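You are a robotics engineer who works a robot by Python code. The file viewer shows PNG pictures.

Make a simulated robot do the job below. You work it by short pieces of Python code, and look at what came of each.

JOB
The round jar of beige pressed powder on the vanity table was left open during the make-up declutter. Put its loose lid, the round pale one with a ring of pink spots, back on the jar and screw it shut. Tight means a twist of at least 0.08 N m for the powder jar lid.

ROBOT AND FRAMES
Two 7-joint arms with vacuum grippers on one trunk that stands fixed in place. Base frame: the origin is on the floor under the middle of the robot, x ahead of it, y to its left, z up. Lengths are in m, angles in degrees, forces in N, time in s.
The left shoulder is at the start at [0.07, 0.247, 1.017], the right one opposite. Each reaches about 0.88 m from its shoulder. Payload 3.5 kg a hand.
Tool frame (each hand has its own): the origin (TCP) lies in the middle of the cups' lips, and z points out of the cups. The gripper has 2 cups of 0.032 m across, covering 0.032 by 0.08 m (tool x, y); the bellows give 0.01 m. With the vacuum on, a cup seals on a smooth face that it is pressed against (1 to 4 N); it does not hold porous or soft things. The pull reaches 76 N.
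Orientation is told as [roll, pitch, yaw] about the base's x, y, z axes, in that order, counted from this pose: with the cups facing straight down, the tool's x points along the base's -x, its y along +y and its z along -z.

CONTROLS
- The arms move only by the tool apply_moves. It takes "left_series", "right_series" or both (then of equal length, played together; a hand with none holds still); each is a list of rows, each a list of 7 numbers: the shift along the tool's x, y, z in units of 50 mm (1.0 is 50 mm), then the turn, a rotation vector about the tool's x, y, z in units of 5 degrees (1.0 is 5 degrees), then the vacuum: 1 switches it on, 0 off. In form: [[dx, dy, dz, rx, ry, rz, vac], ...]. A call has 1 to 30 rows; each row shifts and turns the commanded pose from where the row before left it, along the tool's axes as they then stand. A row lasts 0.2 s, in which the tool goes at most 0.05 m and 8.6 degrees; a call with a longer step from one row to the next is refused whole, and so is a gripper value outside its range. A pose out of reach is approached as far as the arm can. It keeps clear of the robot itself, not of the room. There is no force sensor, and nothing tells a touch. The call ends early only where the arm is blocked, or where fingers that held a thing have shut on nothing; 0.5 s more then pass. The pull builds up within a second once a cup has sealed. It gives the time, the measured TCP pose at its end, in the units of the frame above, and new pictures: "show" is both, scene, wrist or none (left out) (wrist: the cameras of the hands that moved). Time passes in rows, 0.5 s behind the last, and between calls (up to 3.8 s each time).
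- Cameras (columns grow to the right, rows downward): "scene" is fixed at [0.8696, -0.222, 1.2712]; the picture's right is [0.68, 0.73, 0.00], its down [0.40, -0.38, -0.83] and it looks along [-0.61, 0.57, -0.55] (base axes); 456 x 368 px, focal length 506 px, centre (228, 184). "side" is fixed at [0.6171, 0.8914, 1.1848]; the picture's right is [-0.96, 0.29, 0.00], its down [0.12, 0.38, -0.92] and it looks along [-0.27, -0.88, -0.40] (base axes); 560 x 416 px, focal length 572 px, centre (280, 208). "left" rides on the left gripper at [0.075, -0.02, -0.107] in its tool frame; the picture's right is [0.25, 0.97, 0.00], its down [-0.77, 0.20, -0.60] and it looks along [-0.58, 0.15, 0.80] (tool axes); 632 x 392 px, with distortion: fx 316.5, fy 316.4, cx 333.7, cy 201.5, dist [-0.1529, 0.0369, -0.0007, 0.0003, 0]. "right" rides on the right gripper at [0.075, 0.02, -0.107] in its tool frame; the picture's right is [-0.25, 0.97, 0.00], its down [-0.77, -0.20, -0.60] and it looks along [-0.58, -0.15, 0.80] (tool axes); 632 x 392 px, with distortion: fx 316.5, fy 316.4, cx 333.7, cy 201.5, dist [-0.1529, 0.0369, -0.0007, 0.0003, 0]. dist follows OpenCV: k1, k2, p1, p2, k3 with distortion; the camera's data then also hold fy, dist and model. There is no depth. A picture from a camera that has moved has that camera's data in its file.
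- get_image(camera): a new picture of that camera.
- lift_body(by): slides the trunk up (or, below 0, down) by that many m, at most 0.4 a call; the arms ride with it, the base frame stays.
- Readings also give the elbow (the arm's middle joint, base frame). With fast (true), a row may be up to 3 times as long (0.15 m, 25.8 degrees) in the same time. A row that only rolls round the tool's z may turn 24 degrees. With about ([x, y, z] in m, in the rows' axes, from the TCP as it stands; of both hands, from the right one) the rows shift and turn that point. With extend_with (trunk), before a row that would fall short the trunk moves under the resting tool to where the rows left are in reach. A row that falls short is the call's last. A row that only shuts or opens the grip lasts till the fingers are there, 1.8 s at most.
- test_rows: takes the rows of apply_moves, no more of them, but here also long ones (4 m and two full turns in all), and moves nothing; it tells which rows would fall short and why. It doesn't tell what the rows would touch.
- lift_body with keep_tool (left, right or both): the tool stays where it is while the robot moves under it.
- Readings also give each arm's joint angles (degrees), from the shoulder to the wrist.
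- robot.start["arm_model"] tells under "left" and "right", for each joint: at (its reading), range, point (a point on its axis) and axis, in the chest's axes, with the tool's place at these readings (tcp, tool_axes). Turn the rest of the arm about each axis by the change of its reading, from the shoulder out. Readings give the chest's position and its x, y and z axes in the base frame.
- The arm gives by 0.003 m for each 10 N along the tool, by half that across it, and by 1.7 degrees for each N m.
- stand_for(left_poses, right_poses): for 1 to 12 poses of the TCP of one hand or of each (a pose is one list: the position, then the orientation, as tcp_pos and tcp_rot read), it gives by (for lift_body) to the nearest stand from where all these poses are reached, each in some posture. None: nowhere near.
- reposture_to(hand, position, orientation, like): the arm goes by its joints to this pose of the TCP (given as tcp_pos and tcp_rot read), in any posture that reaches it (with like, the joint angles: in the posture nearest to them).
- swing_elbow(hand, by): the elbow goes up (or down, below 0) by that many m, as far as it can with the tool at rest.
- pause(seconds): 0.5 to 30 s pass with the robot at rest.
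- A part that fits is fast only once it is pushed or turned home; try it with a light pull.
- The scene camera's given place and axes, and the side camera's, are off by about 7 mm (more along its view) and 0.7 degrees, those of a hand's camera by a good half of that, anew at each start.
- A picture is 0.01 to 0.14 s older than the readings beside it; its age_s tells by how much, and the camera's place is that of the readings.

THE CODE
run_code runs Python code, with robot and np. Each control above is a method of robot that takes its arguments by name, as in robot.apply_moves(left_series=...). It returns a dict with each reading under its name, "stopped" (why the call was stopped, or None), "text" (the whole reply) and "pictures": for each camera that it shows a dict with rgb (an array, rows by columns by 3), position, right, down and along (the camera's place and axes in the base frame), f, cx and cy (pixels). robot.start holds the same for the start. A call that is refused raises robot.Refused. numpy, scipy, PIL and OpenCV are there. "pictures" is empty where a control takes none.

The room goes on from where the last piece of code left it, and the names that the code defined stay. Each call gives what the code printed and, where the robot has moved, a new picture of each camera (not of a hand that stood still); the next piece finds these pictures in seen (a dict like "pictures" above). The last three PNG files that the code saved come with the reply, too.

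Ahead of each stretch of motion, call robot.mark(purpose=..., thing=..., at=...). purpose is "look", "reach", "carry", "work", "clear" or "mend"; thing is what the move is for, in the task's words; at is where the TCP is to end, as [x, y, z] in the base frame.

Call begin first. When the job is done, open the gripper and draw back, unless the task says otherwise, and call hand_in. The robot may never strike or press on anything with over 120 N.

Request:
begin()

```text
The code runs in /workdir/runs/start0.
time: 0.0
left_tcp_pos: [0.3907, 0.4998, 1.0067]
left_tcp_rot: [0.0, 0.0, 0.0]
left_joint angles: [146.9, -5.6, -70.1, 107.1, -57.2, -50.0, -16.4]
left_elbow: [0.2743, 0.2415, 1.3118]
right_tcp_pos: [0.4585, -0.0167, 0.9615]
right_tcp_rot: [0.1, 0.1, 0.0]
right_joint angles: [154.6, -4.6, 39.4, 104.4, 20.0, -51.1, 22.0]
right_elbow: [0.2432, -0.1972, 1.3273]
trunk travel left (down, up): [-0.513, 0.327]
chest position: [0.0002, -0.0001, 1.0177]
chest axes: [[1.0, 0.0, -0.0001], [0.0, 1.0, -0.0001], [0.0001, 0.0001, 1.0]]
at 0 s; pictures: scene, right, left, side
```

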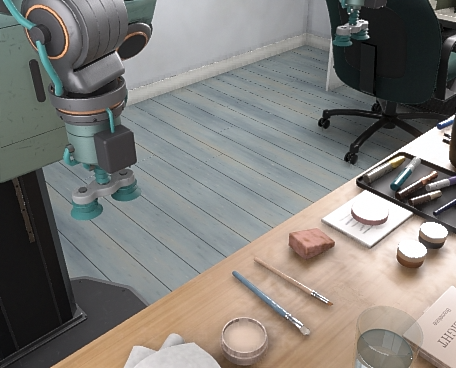

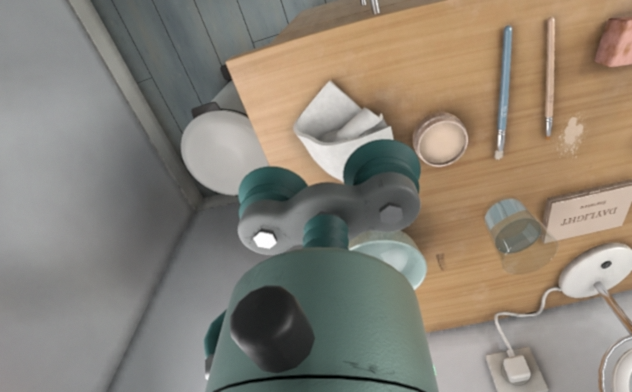

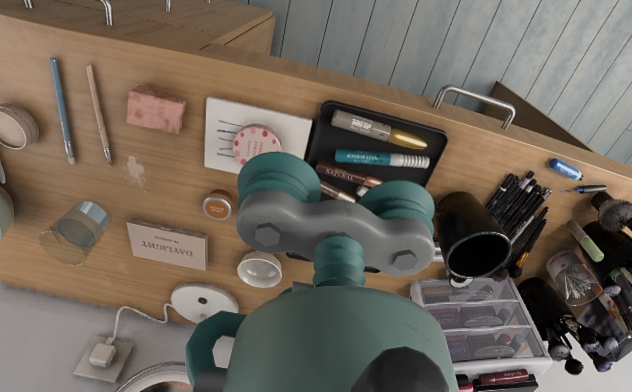

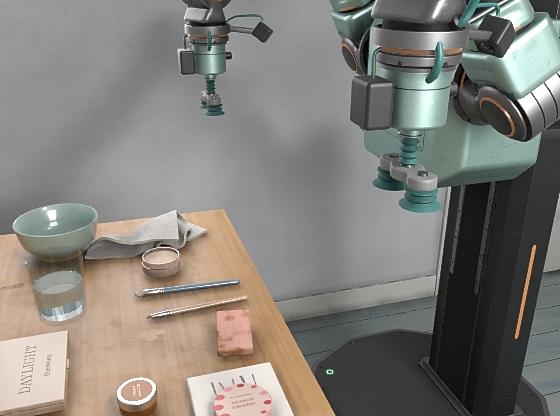

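```python
from PIL import Image
import cv2, os
S=robot.start
print(S.keys())
for k,v in S.items():
    if k not in('pictures','text'): print(k,v)
P0=S['pictures']
for k,p in P0.items():
    print(k,{a:(b if a!='rgb' else b.shape) for a,b in p.items()})
def save(name,rgb,box=None,s=3):
    im=Image.fromarray(rgb)
    if box: im=im.crop(box)
    im=im.resize((int(im.width*s),int(im.height*s)),Image.BICUBIC); im.save(name)
save('a.png',P0['scene']['rgb'],s=3);save('b.png',P0['side']['rgb'],s=2.5);save('c.png',P0['left']['rgb'],s=2.5)
print(os.getcwd())
```

```text
dict_keys(['stopped', 'text', 'time', 'left_tcp_pos', 'left_tcp_rot', 'left_joint angles', 'left_elbow', 'right_tcp_pos', 'right_tcp_rot', 'right_joint angles', 'right_elbow', 'trunk travel left (down, up)', 'chest position', 'chest axes', 'pictures', 'arm_model'])
stopped None
time 0.0
left_tcp_pos [0.3907, 0.4998, 1.0067]
left_tcp_rot [0.0, 0.0, 0.0]
left_joint angles [146.9, -5.6, -70.1, 107.1, -57.2, -50.0, -16.4]
left_elbow [0.2743, 0.2415, 1.3118]
right_tcp_pos [0.4585, -0.0167, 0.9615]
right_tcp_rot [0.1, 0.1, 0.0]
right_joint angles [154.6, -4.6, 39.4, 104.4, 20.0, -51.1, 22.0]
right_elbow [0.2432, -0.1972, 1.3273]
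trunk travel left (down, up) [-0.513, 0.327]
chest position [0.0002, -0.0001, 1.0177]
chest axes [[1.0, 0.0, -0.0001], [0.0, 1.0, -0.0001], [0.0001, 0.0001, 1.0]]
arm_model {'left': {'at': [146.95, -5.61, -70.09, 107.08, -57.17, -49.95, -16.38], 'range': [[-66.0, 170.0], [-23.0, 147.0], [-147.0, 147.0], [2.0, 144.0], [-84.0, 84.0], [-115.0, 115.0], [-172.0, 172.0]], 'point': [[0.0699, 0.1741, 0.0001], [0.0699, 0.2466, 0.0001], [0.128, 0.2361, 0.0895], [0.2742, 0.2407, 0.2948], [0.3347, 0.4827, 0.2293], [0.3917, 0.4995, 0.1793], [0.3917, 0.4995, 0.1243]], 'axis': [[0.0, -1.0, -0.0001], [-0.8383, -0.0001, 0.5453], [-0.5427, 0.0978, -0.8342], [-0.77, 0.3388, 0.5406], [0.6173, 0.1813, 0.7656], [0.2819, -0.9595, -0.0001], [-0.0001, -0.0001, 1.0]], 'slides': [False, False, False, False, False, False, False], 'tcp': [0.3917, 0.4995, -0.0107], 'tool_axes': [[-1.0, 0.0001, -0.0001], [0.0001, 1.0, 0.0001], [0.0001, 0.0001, -1.0]]}, 'right': {'at': [154.62, -4.64, 39.36, 104.42, 20.04, -51.08, 22.04], 'range': [[-66.0, 170.0], [-23.0, 147.0], [-147.0, 147.0], [2.0, 144.0], [-84.0, 84.0], [-115.0, 115.0], [-172.0, 172.0]], 'point': [[0.0699, -0.1743, 0.0001], [0.0699, -0.2468, 0.0001], [0.1156, -0.2382, 0.0966], [0.2435, -0.1983, 0.31], [0.4022, -0.0394, 0.1831], [0.4582, -0.0167, 0.1343], [0.4582, -0.0167, 0.0793]], 'axis': [[0.0, -1.0, -0.0001], [0.9035, 0.0001, -0.4286], [0.4272, 0.0808, 0.9006], [-0.5998, 0.7707, 0.2153], [-0.5822, -0.2357, -0.7782], [0.3753, -0.9269, -0.0001], [0.0001, 0.0001, -1.0]], 'slides': [False, False, False, False, False, False, False], 'tcp': [0.4582, -0.0167, -0.0557], 'tool_axes': [[-1.0, 0.0, -0.0001], [0.0, 1.0, 0.0001], [0.0001, 0.0001, -1.0]]}}
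scene {'position': array([ 0.8696, -0.222 ,  1.2712]), 'right': array([0.6799, 0.7333, 0.    ]), 'down': array([ 0.4047, -0.3752, -0.8339]), 'along': array([-0.6116,  0.567 , -0.5518]), 'f': 505.5, 'cx': 228.0, 'cy': 184.0, 'age_s': 0.087, 'rgb': (368, 456, 3)}
right {'position': array([0.3835, 0.0033, 1.0688]), 'right': array([ 2.537e-01,  9.673e-01, -4.000e-04]), 'down': array([ 0.7705, -0.2018,  0.6046]), 'along': array([ 0.5847, -0.1537, -0.7965]), 'f': 316.5, 'cx': 333.7, 'cy': 201.5, 'fy': 316.4, 'dist': array([-0.1529,  0.0369, -0.0007,  0.0003,  0.    ]), 'model': 'radial', 'age_s': 0.043, 'rgb': (392, 632, 3)}
left {'position': array([0.3176, 0.4808, 1.1146]), 'right': array([-2.535e-01,  9.673e-01,  6.000e-04]), 'down': array([0.7716, 0.2018, 0.6032]), 'along': array([ 0.5834,  0.1534, -0.7976]), 'f': 316.5, 'cx': 333.7, 'cy': 201.5, 'fy': 316.4, 'dist': array([-0.1529,  0.0369, -0.0007,  0.0003,  0.    ]), 'model': 'radial', 'age_s': 0.035, 'rgb': (392, 632, 3)}
side {'position': array([0.6171, 0.8914, 1.1848]), 'right': array([-0.9567,  0.2911,  0.    ]), 'down': array([ 0.1167,  0.3835, -0.9161]), 'along': array([-0.2667, -0.8765, -0.4008]), 'f': 571.5, 'cx': 280.0, 'cy': 208.0, 'age_s': 0.097, 'rgb': (416, 560, 3)}
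/workdir/runs/start0
at 0 s; pictures: a.png, b.png, c.png
```

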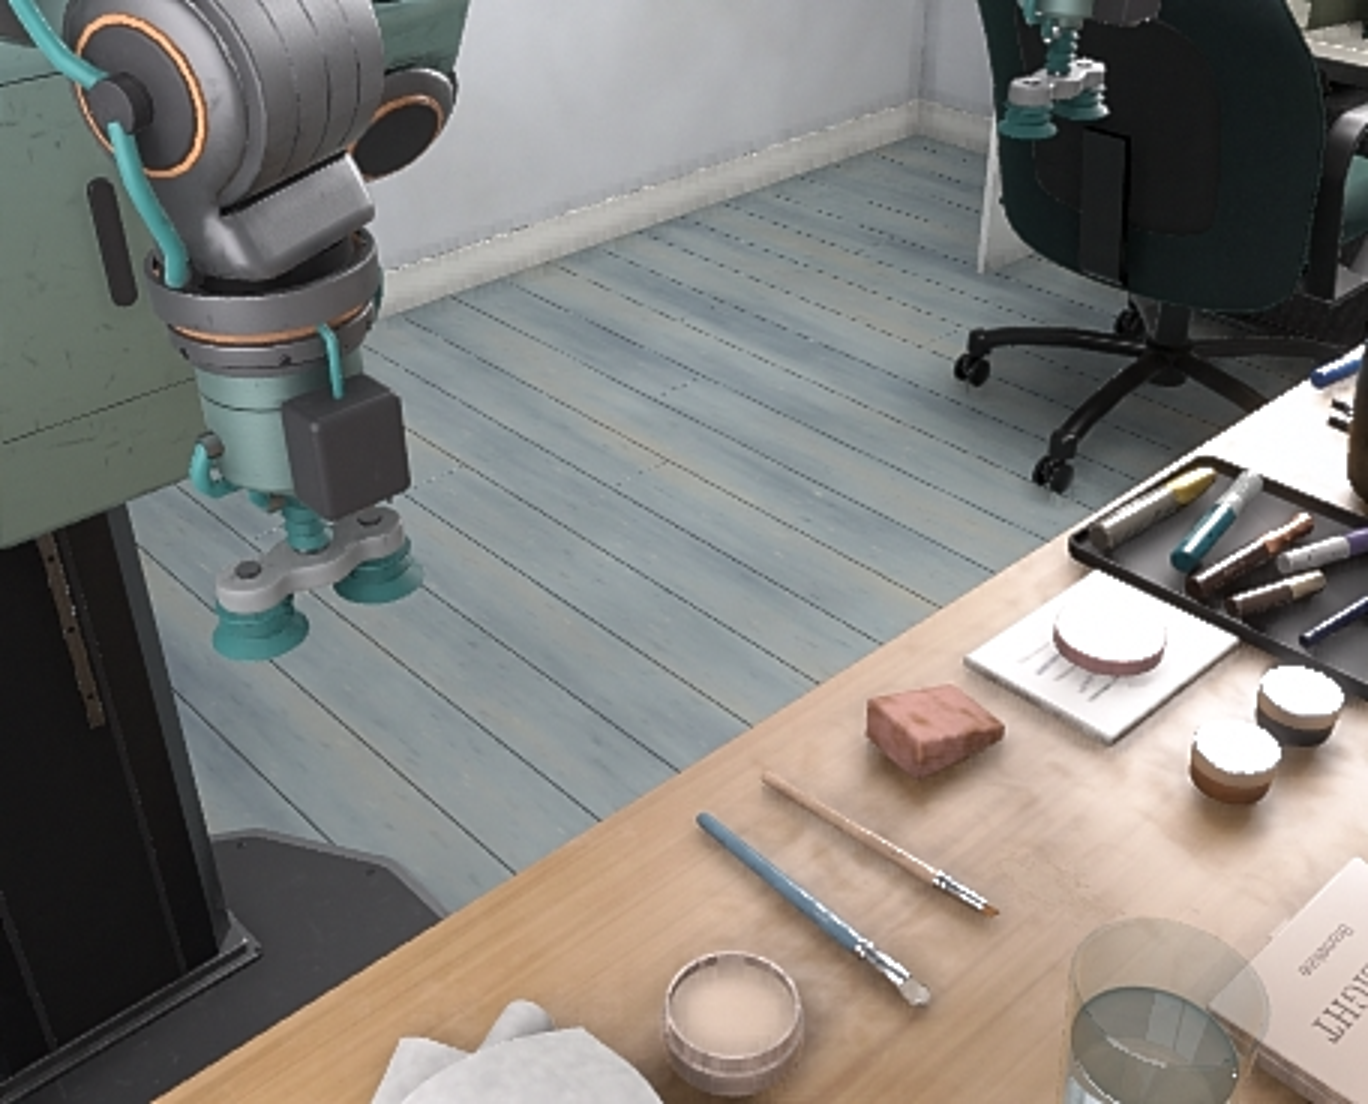

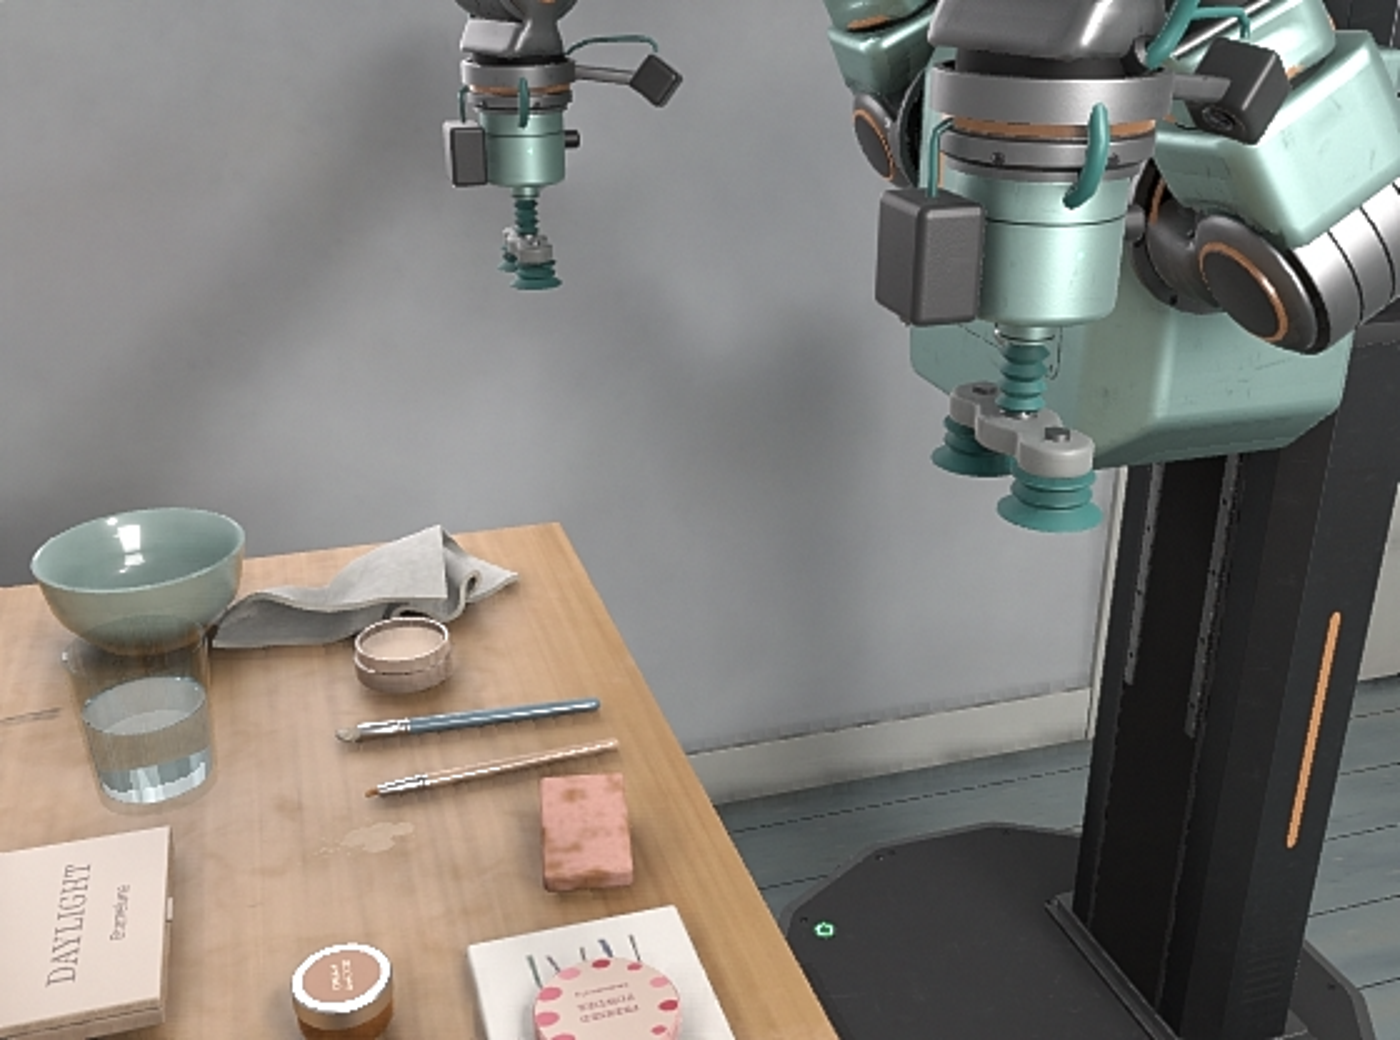

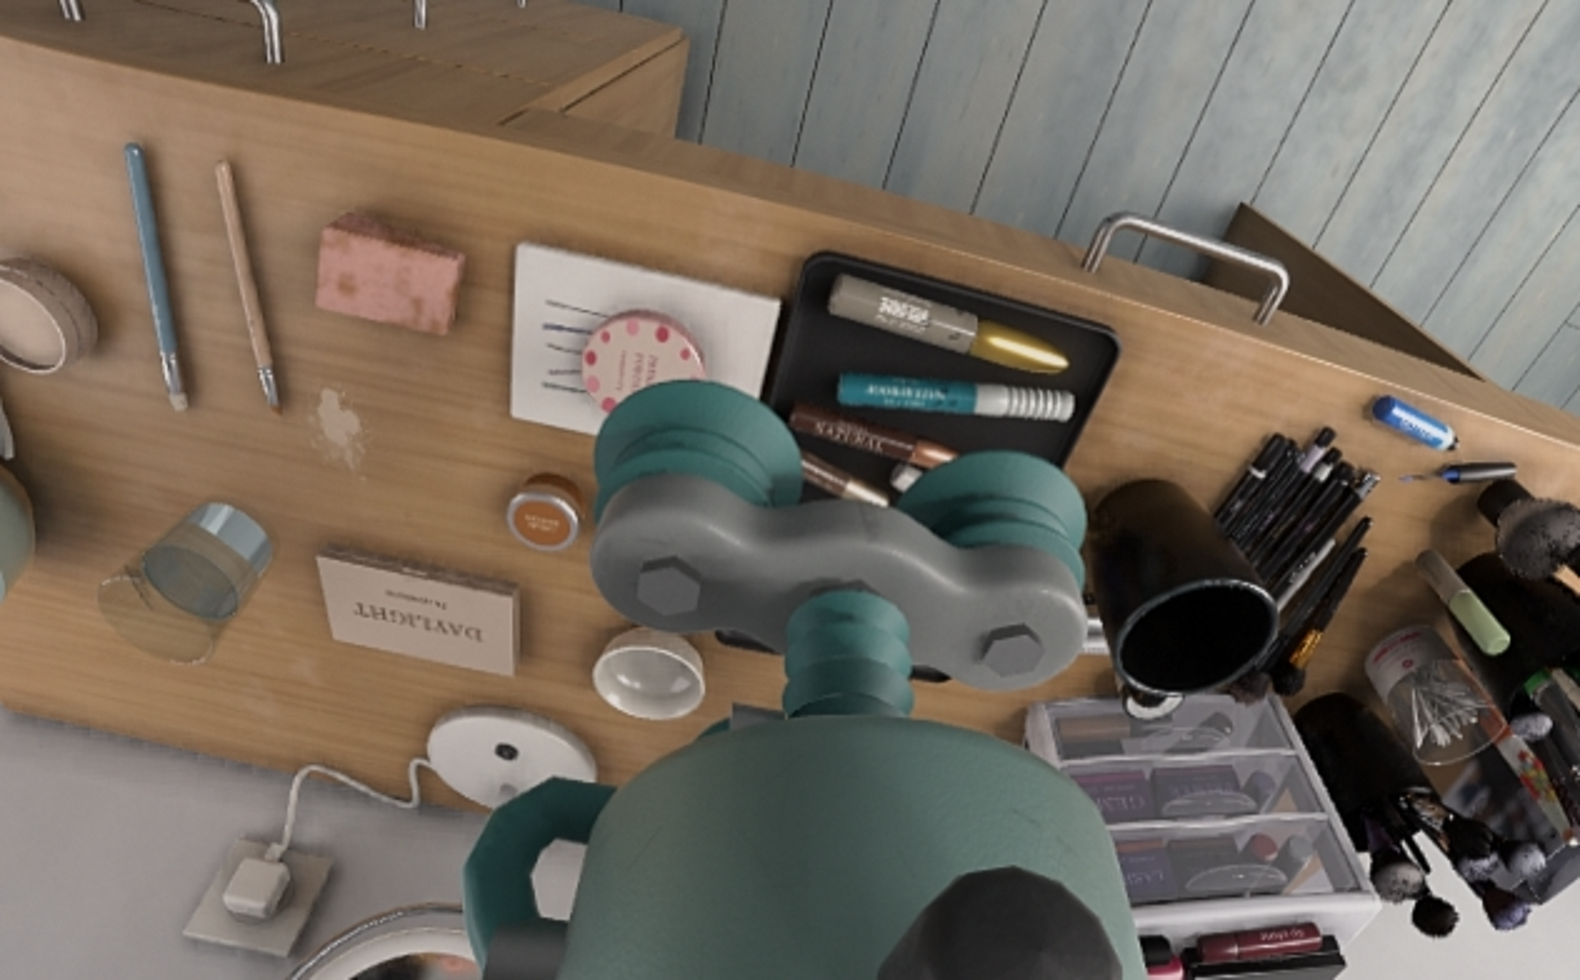

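```python
def crop(p,c,r,s=10):
    im=Image.fromarray(p['rgb']).crop((c[0]-r,c[1]-r,c[0]+r,c[1]+r)).resize((2*r*s,2*r*s),Image.BICUBIC); return im
def row(ims,name):
    W=sum(i.width for i in ims);H=max(i.height for i in ims)
    o=Image.new('RGB',(W,H));x=0
    for i in ims:o.paste(i,(x,0));x+=i.width
    o.save(name)
row([crop(P0['scene'],(244,338),40),crop(P0['side'],(161,262),40)],'a.png')
row([crop(P0['right'],(440,140),40),crop(P0['left'],(30,127),40)],'b.png')
row([crop(P0['scene'],(370,210),40,7),crop(P0['side'],(242,400),40,7),crop(P0['left'],(257,145),40,7)],'c.png')
```

```text
at 0 s; pictures: a.png, b.png, c.png
```

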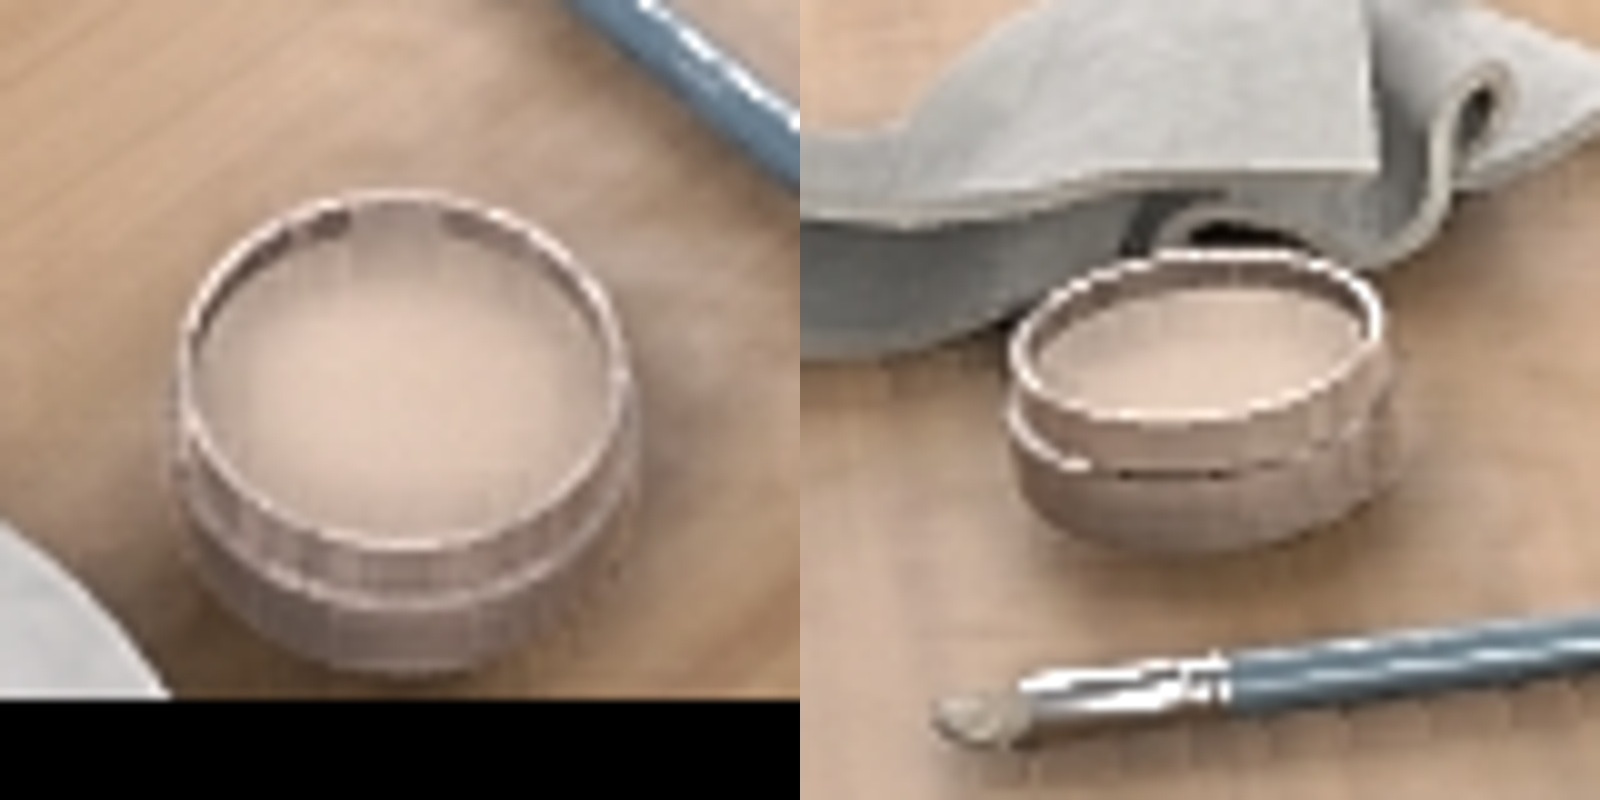

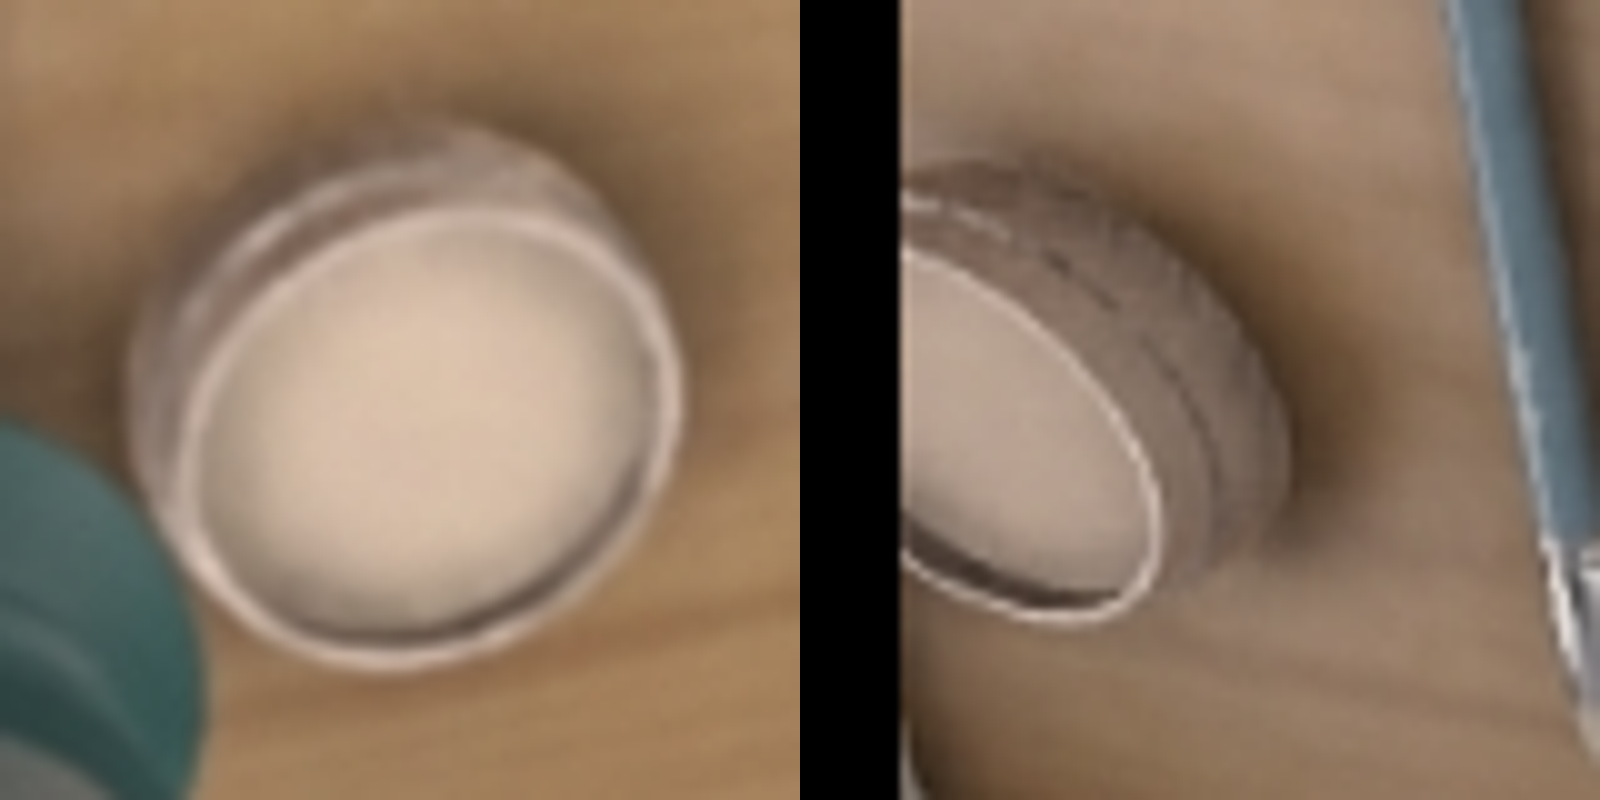

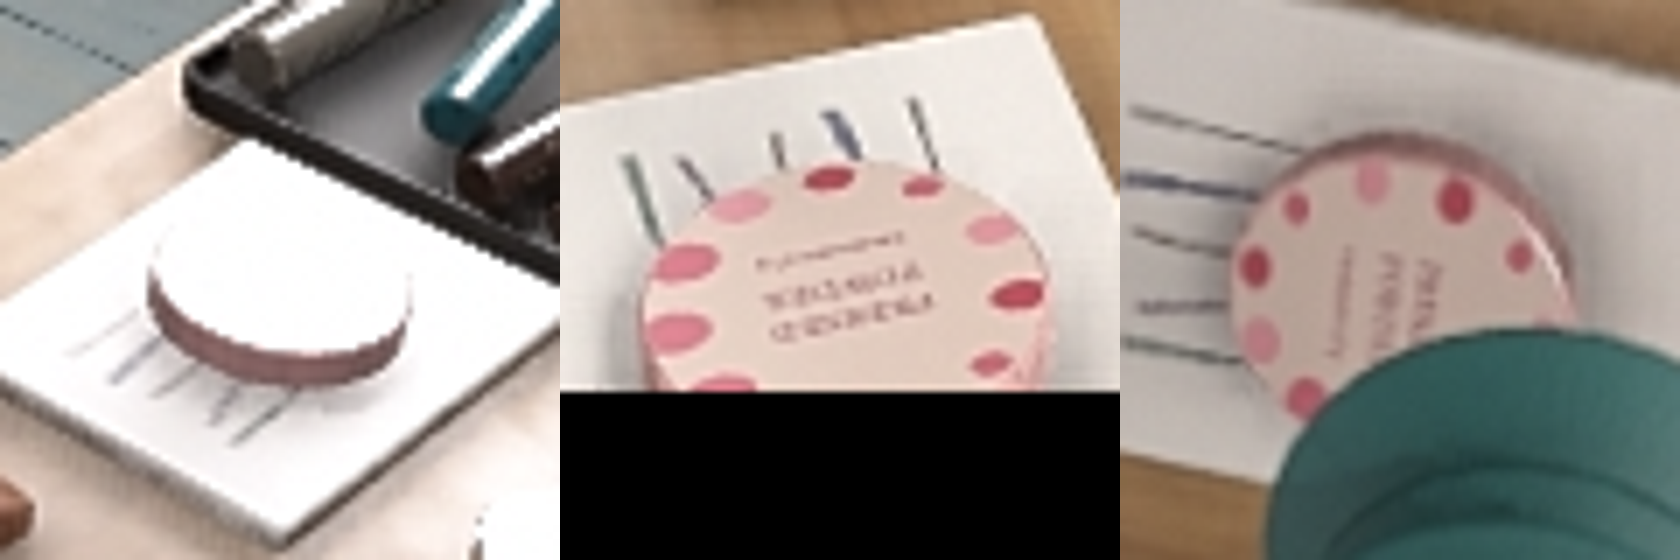

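```python
from scipy.spatial.transform import Rotation as Rot
from scipy.optimize import least_squares
from scipy import ndimage as ndi
np.set_printoptions(precision=4,suppress=True,linewidth=160)
def camR(p):
    M=np.array([p['right'],p['down'],p['along']],float)
    u,_,vt=np.linalg.svd(M);return u@vt
def proj(p,X):
    X=np.atleast_2d(X);c=(X-p['position'])@camR(p).T
    x=c[:,0]/c[:,2];y=c[:,1]/c[:,2]
    if 'dist' in p:
        k1,k2,p1,p2,k3=p['dist'];r2=x*x+y*y;d=1+k1*r2+k2*r2**2+k3*r2**3
        x,y=x*d+2*p1*x*y+p2*(r2+2*x*x),y*d+p1*(r2+2*y*y)+2*p2*x*y
    return np.c_[p['f']*x+p['cx'],p.get('fy',p['f'])*y+p['cy']]
def ray(p,uv):
    uv=np.atleast_2d(np.array(uv,float))
    xd=(uv[:,0]-p['cx'])/p['f'];yd=(uv[:,1]-p['cy'])/p.get('fy',p['f']);x,y=xd.copy(),yd.copy()
    if 'dist' in p:
        k1,k2,p1,p2,k3=p['dist']
        for _ in range(40):
            r2=x*x+y*y;d=1+k1*r2+k2*r2**2
            x,y=(xd-2*p1*x*y-p2*(r2+2*x*x))/d,(yd-p1*(r2+2*y*y)-2*p2*x*y)/d
    v=np.c_[x,y,np.ones_like(x)]@camR(p);return v/np.linalg.norm(v,axis=1)[:,None]
def onz(p,uv,z):
    v=ray(p,uv);return p['position']+v*((z-p['position'][2])/v[:,2])[:,None]
def tri(obs):
    A=np.zeros((3,3));b=np.zeros(3)
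    for p,uv in obs:
        v=ray(p,uv)[0];M=np.eye(3)-np.outer(v,v);A+=M;b+=M@p['position']
    X=np.linalg.solve(A,b);return X,[proj(p,X)[0]-uv for p,uv in obs]
print(tri([(P0['scene'],(244.3,335)),(P0['side'],(160.6,255.6)),(P0['right'],(443,143.7))]))
print(tri([(P0['scene'],(370,207.5)),(P0['side'],(243,403)),(P0['left'],(256.5,148))]))
save('a.png',P0['right']['rgb'],(380,0,632,290),5)
save('b.png',P0['left']['rgb'],(0,30,330,300),4.5)
save('c.png',P0['scene']['rgb'],(200,130,456,368),5)
```

```text
(array([0.5669, 0.0827, 0.7574]), [array([-2.3861,  0.0941]), array([-0.4723,  0.7659]), array([1.9162, 1.0532])])
(array([0.5199, 0.434 , 0.7585]), [array([-0.4509, -0.2634]), array([-1.379 , -0.1494]), array([ 0.6508, -0.4265])])
at 0 s; pictures: a.png, b.png, c.png
```

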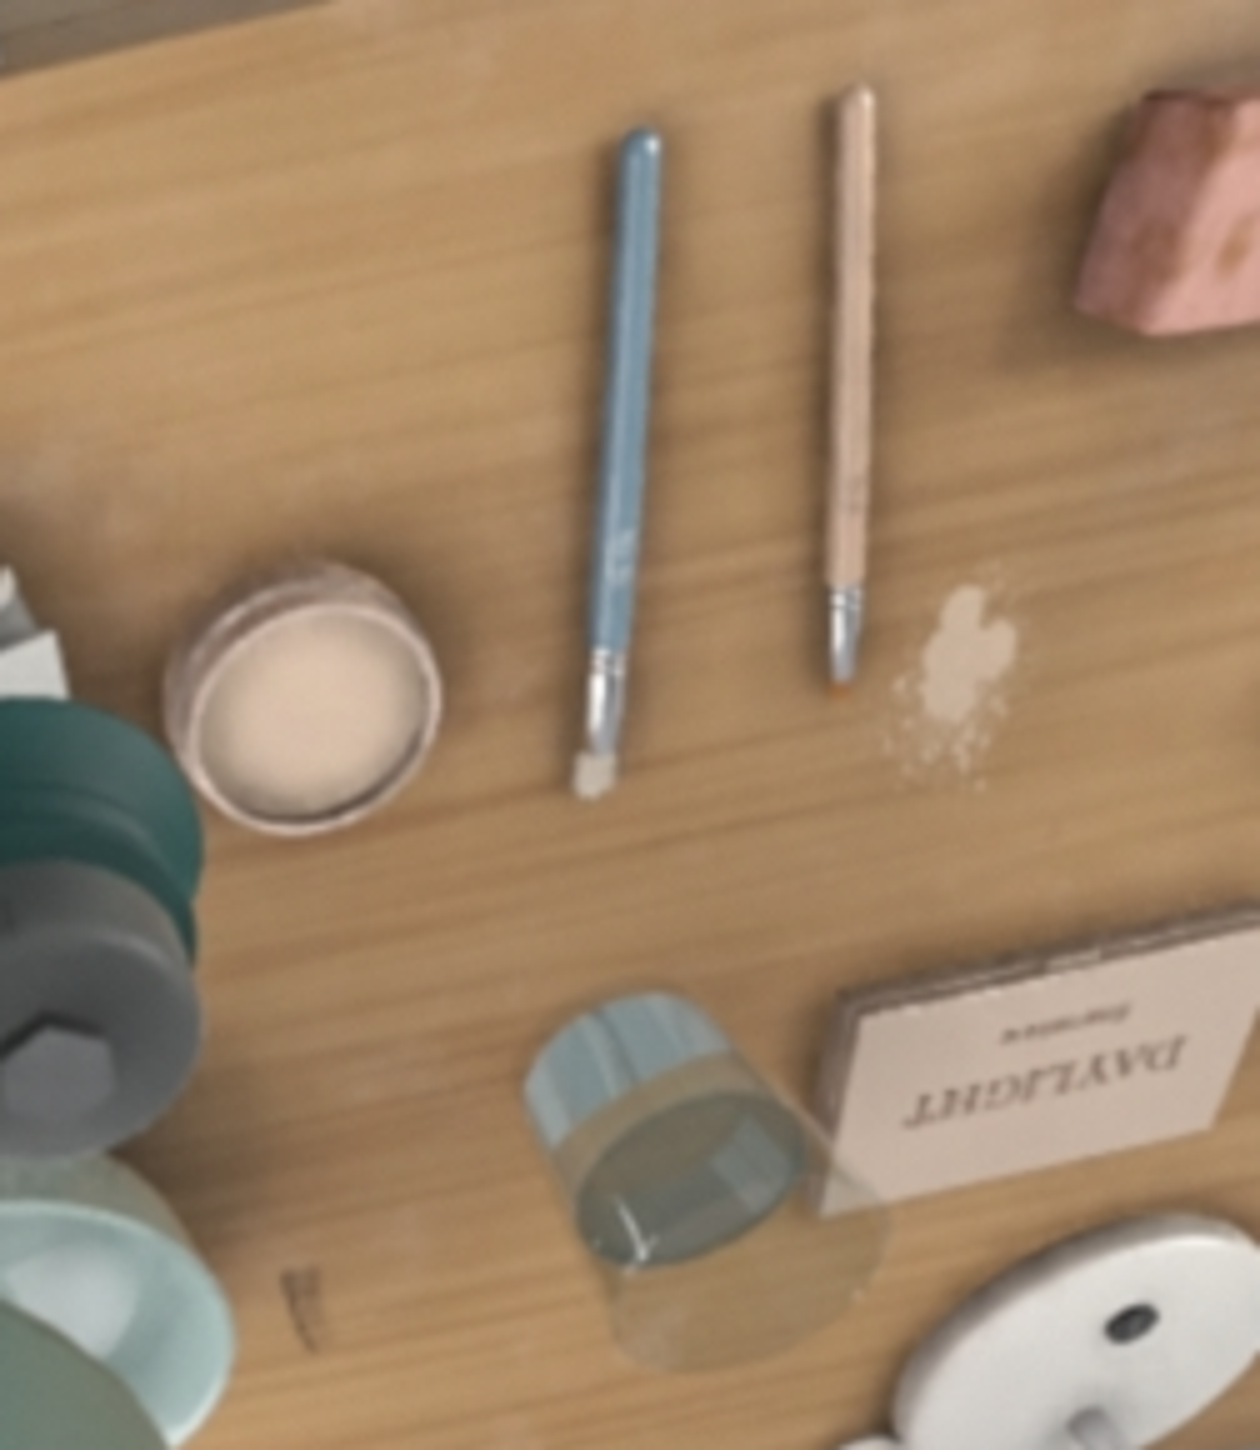

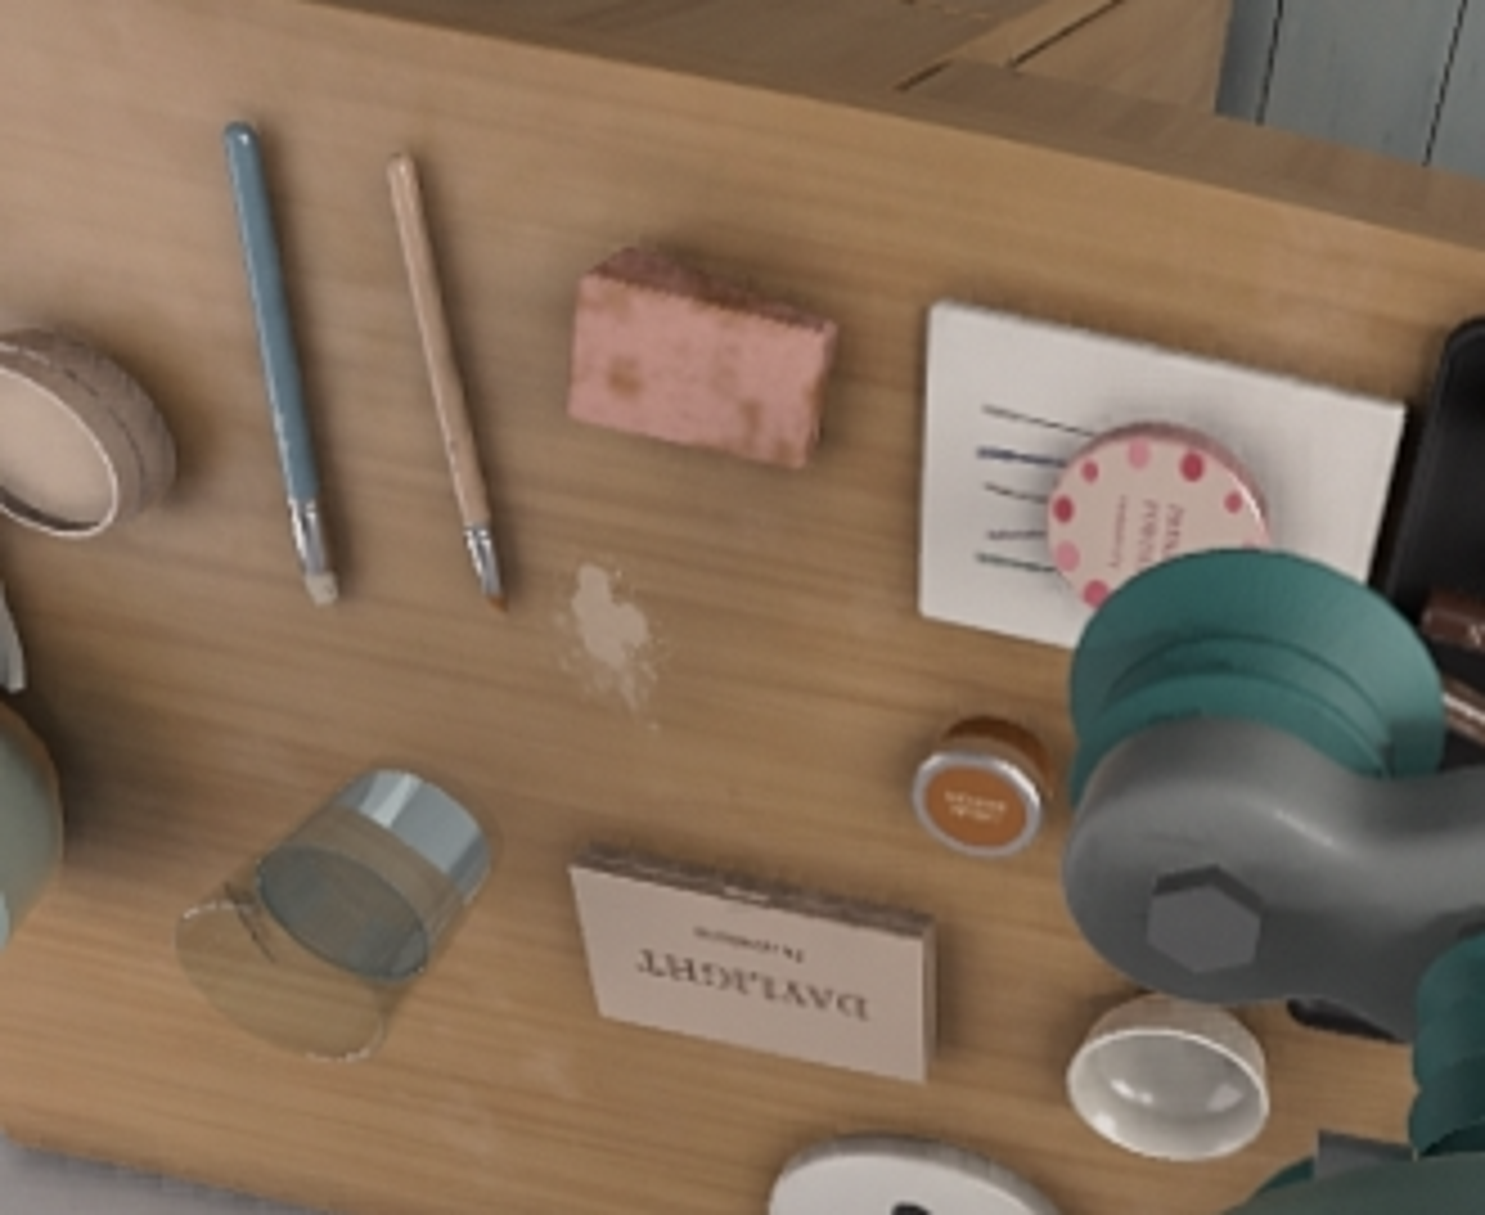

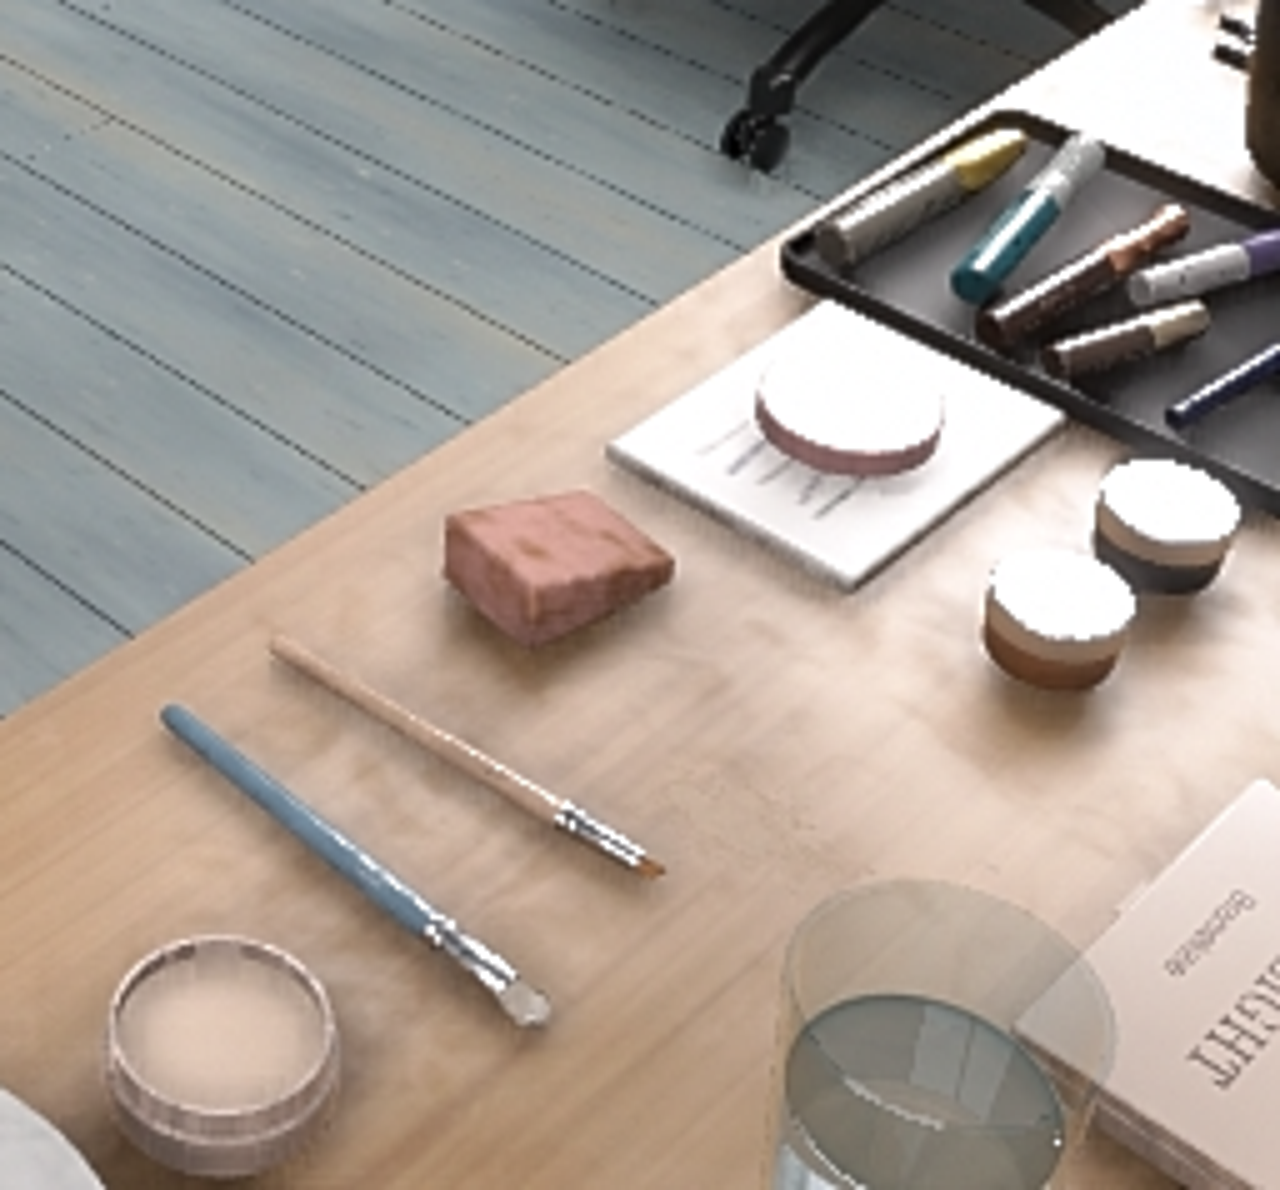

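```python
save('a.png',P0['side']['rgb'],(0,190,320,416),5)
row([crop(P0['side'],(222,60),64,6),crop(P0['scene'],(104,160),64,6)],'b.png')
save('c.png',P0['side']['rgb'],(330,0,530,230),5)
```

```text
at 0 s; pictures: a.png, b.png, c.png
```

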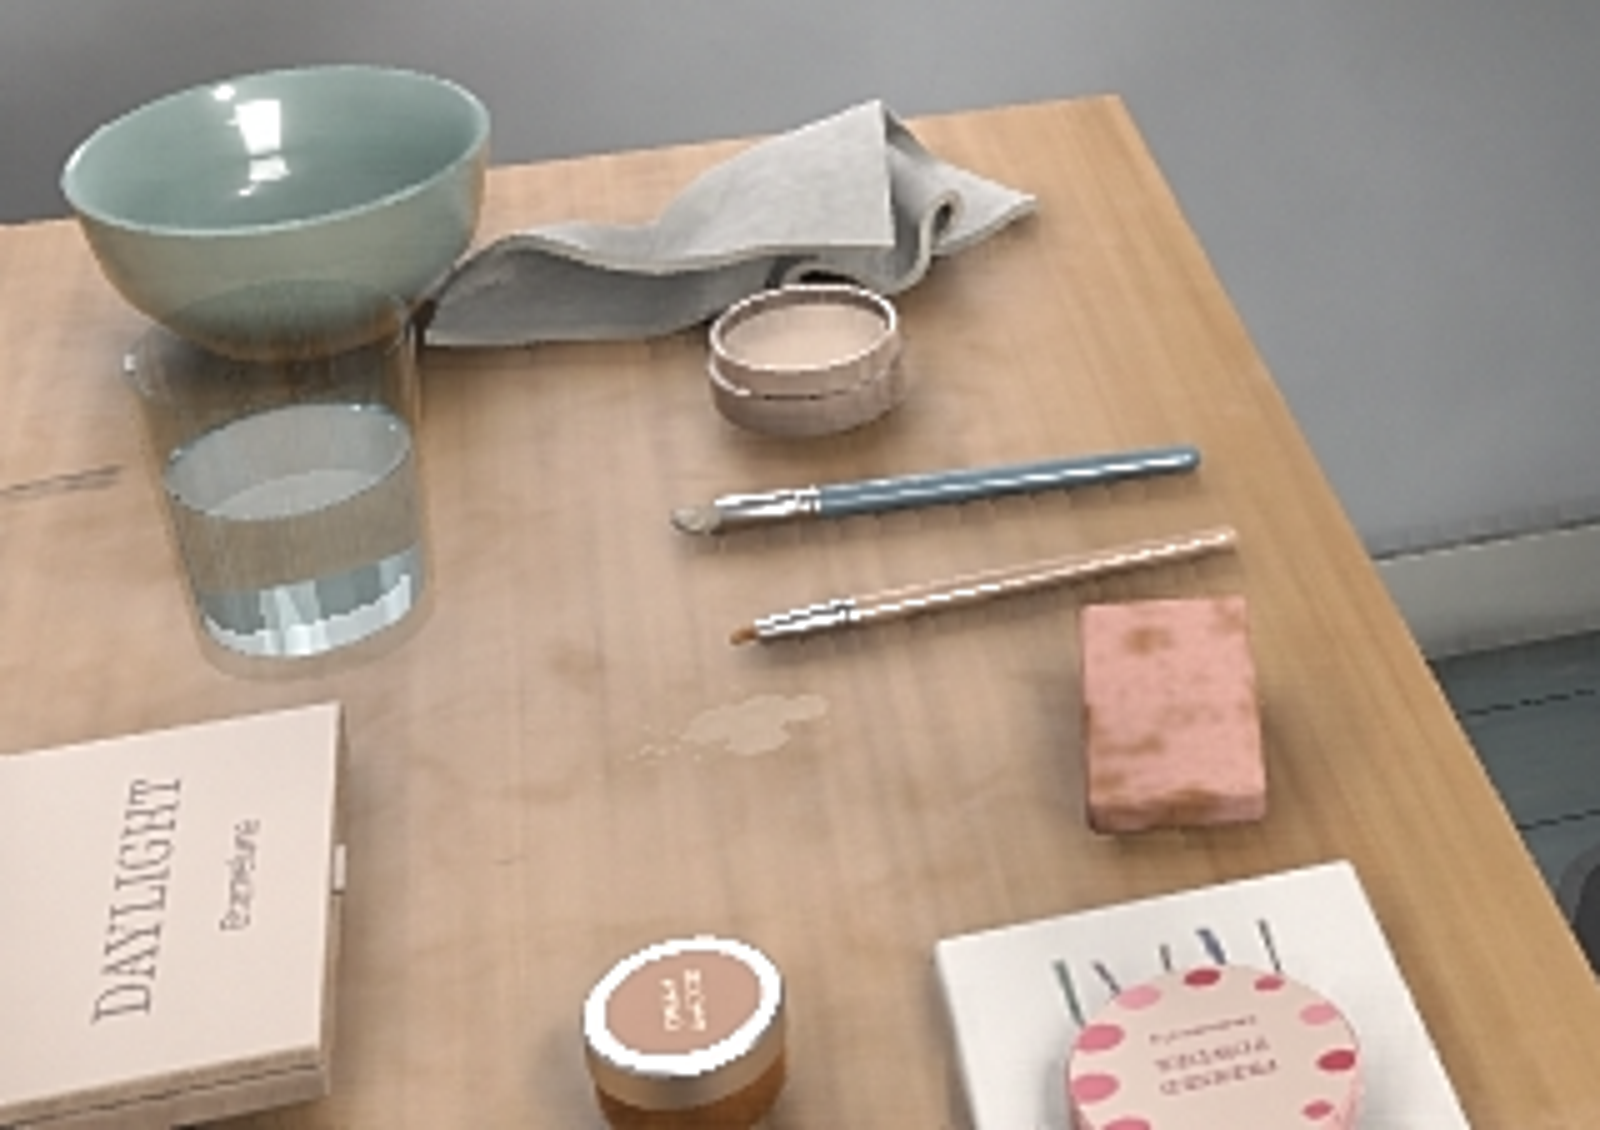

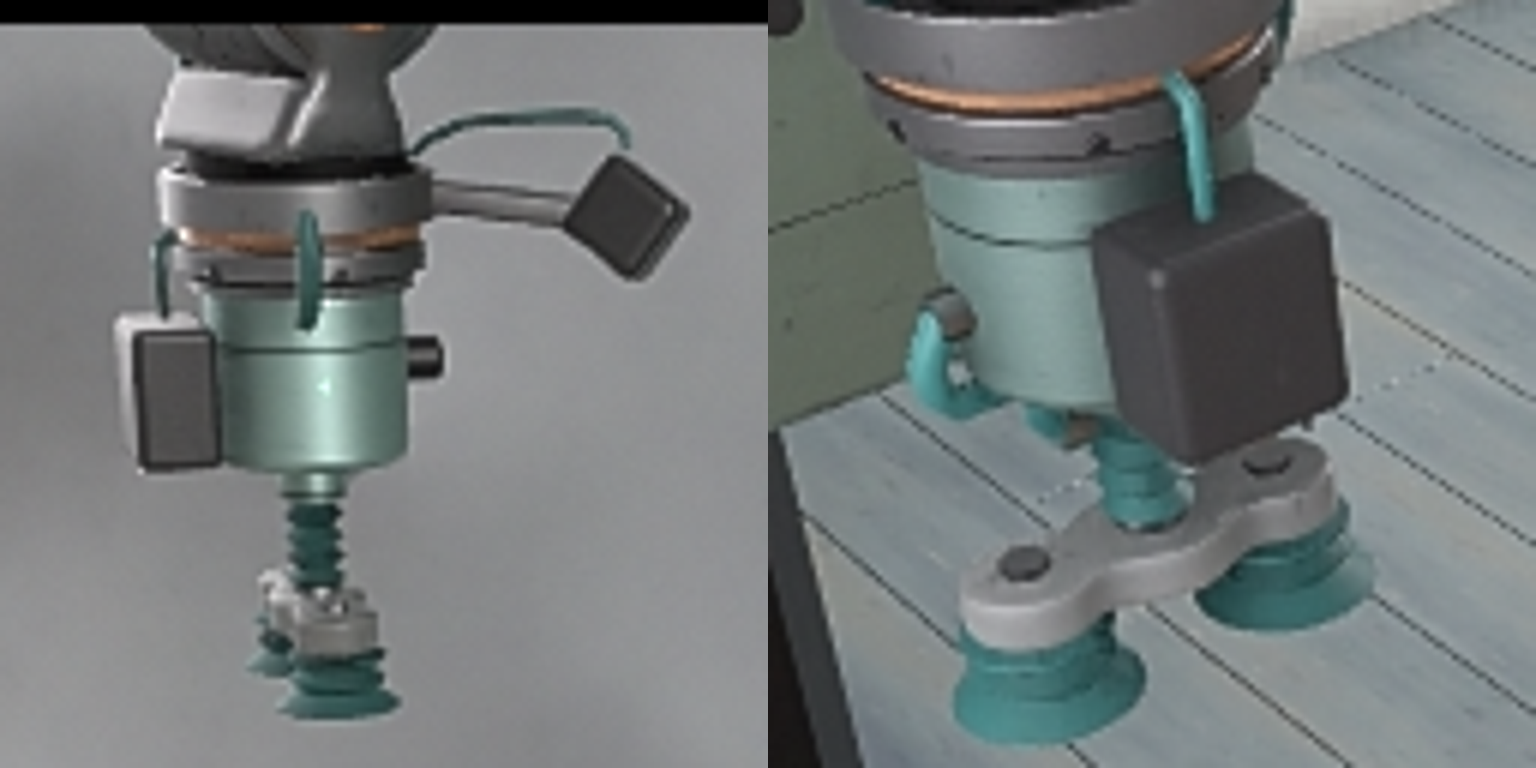

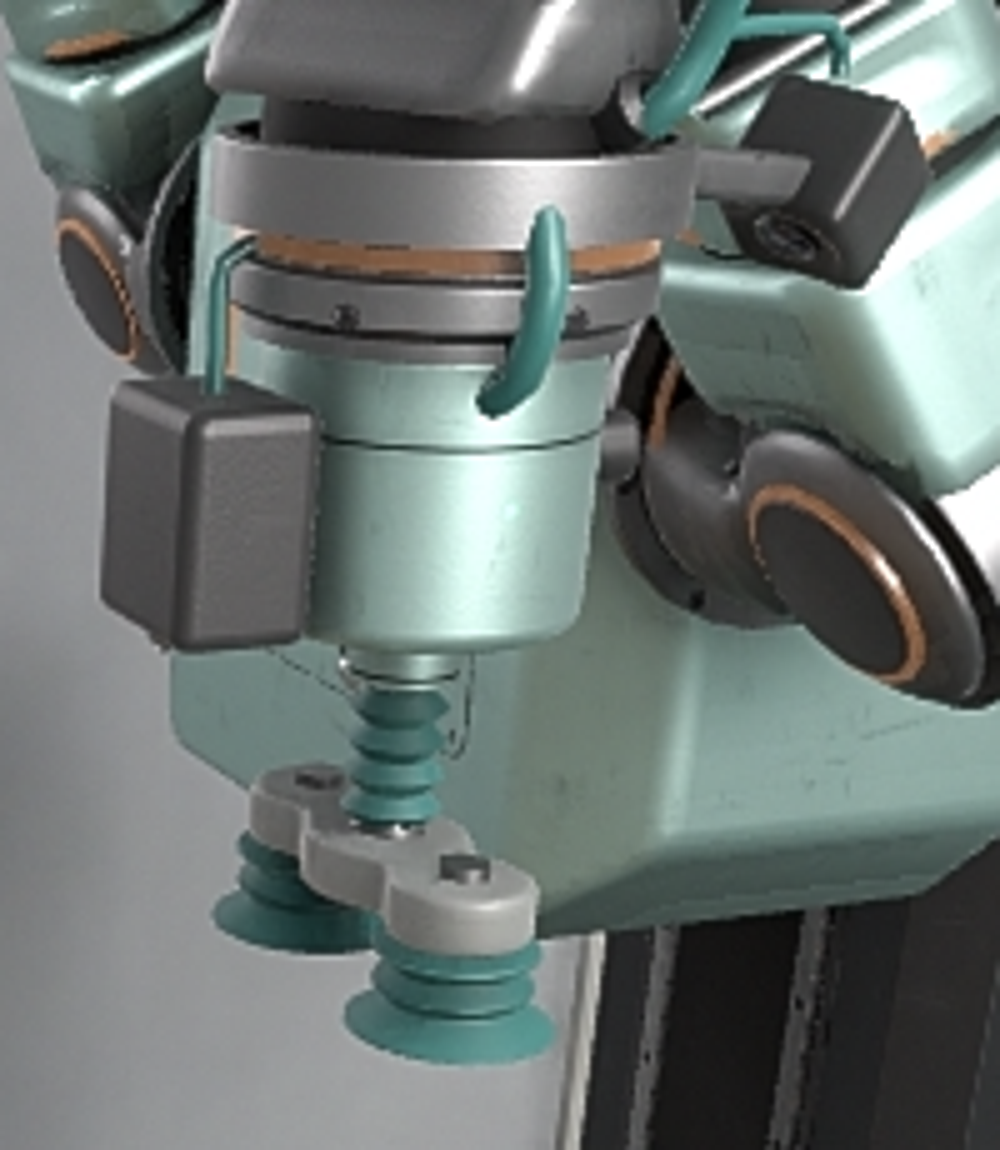

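```python
from PIL import ImageDraw
R0=np.diag([-1.,1,-1])
def toolR(rot): return Rot.from_euler('xyz',rot,degrees=True).as_matrix()@R0
def circ(c,r,R=np.eye(3),a=None):
    if a is None:a=np.linspace(0,360,181)
    a=np.radians(a);return np.array(c)+ (np.c_[r*np.cos(a),r*np.sin(a),0*a])@R.T
def ov(p,c,r,s,curves=(),pts=()):
    c=(int(round(c[0])),int(round(c[1])))
    im=crop(p,c,r,s);d=ImageDraw.Draw(im);o=np.array([c[0]-r,c[1]-r])
    cols=['red','blue','yellow','lime','magenta','cyan']
    for i,X in enumerate(curves):
        uv=(proj(p,X)-o)*s
        for q in uv[::2]: d.ellipse([q[0]-1,q[1]-1,q[0]+1,q[1]+1],fill=cols[i%6])
    for q in pts:
        q=(np.array(q)-o)*s;d.ellipse([q[0]-2,q[1]-2,q[0]+2,q[1]+2],fill='lime')
    return im
def cups(st,h):
    R=toolR(st[h+'_tcp_rot']);t=np.array(st[h+'_tcp_pos'])
    return [circ(t+R@[0,y,0],.016,R) for y in(-.024,.024)]
row([ov(P0['left'],(336,215),110,4,cups(S,'left')),ov(P0['right'],(330,200),110,4,cups(S,'right'))],'a.png')
row([ov(P0['scene'],(105,195),40,10,cups(S,'right')),ov(P0['scene'],(352,35),25,16,cups(S,'left'))],'b.png')
row([ov(P0['side'],(212,103),25,16,cups(S,'right')),ov(P0['side'],(407,182),40,10,cups(S,'left'))],'c.png')
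```

```text
at 0 s; pictures: a.png, b.png, c.png
```

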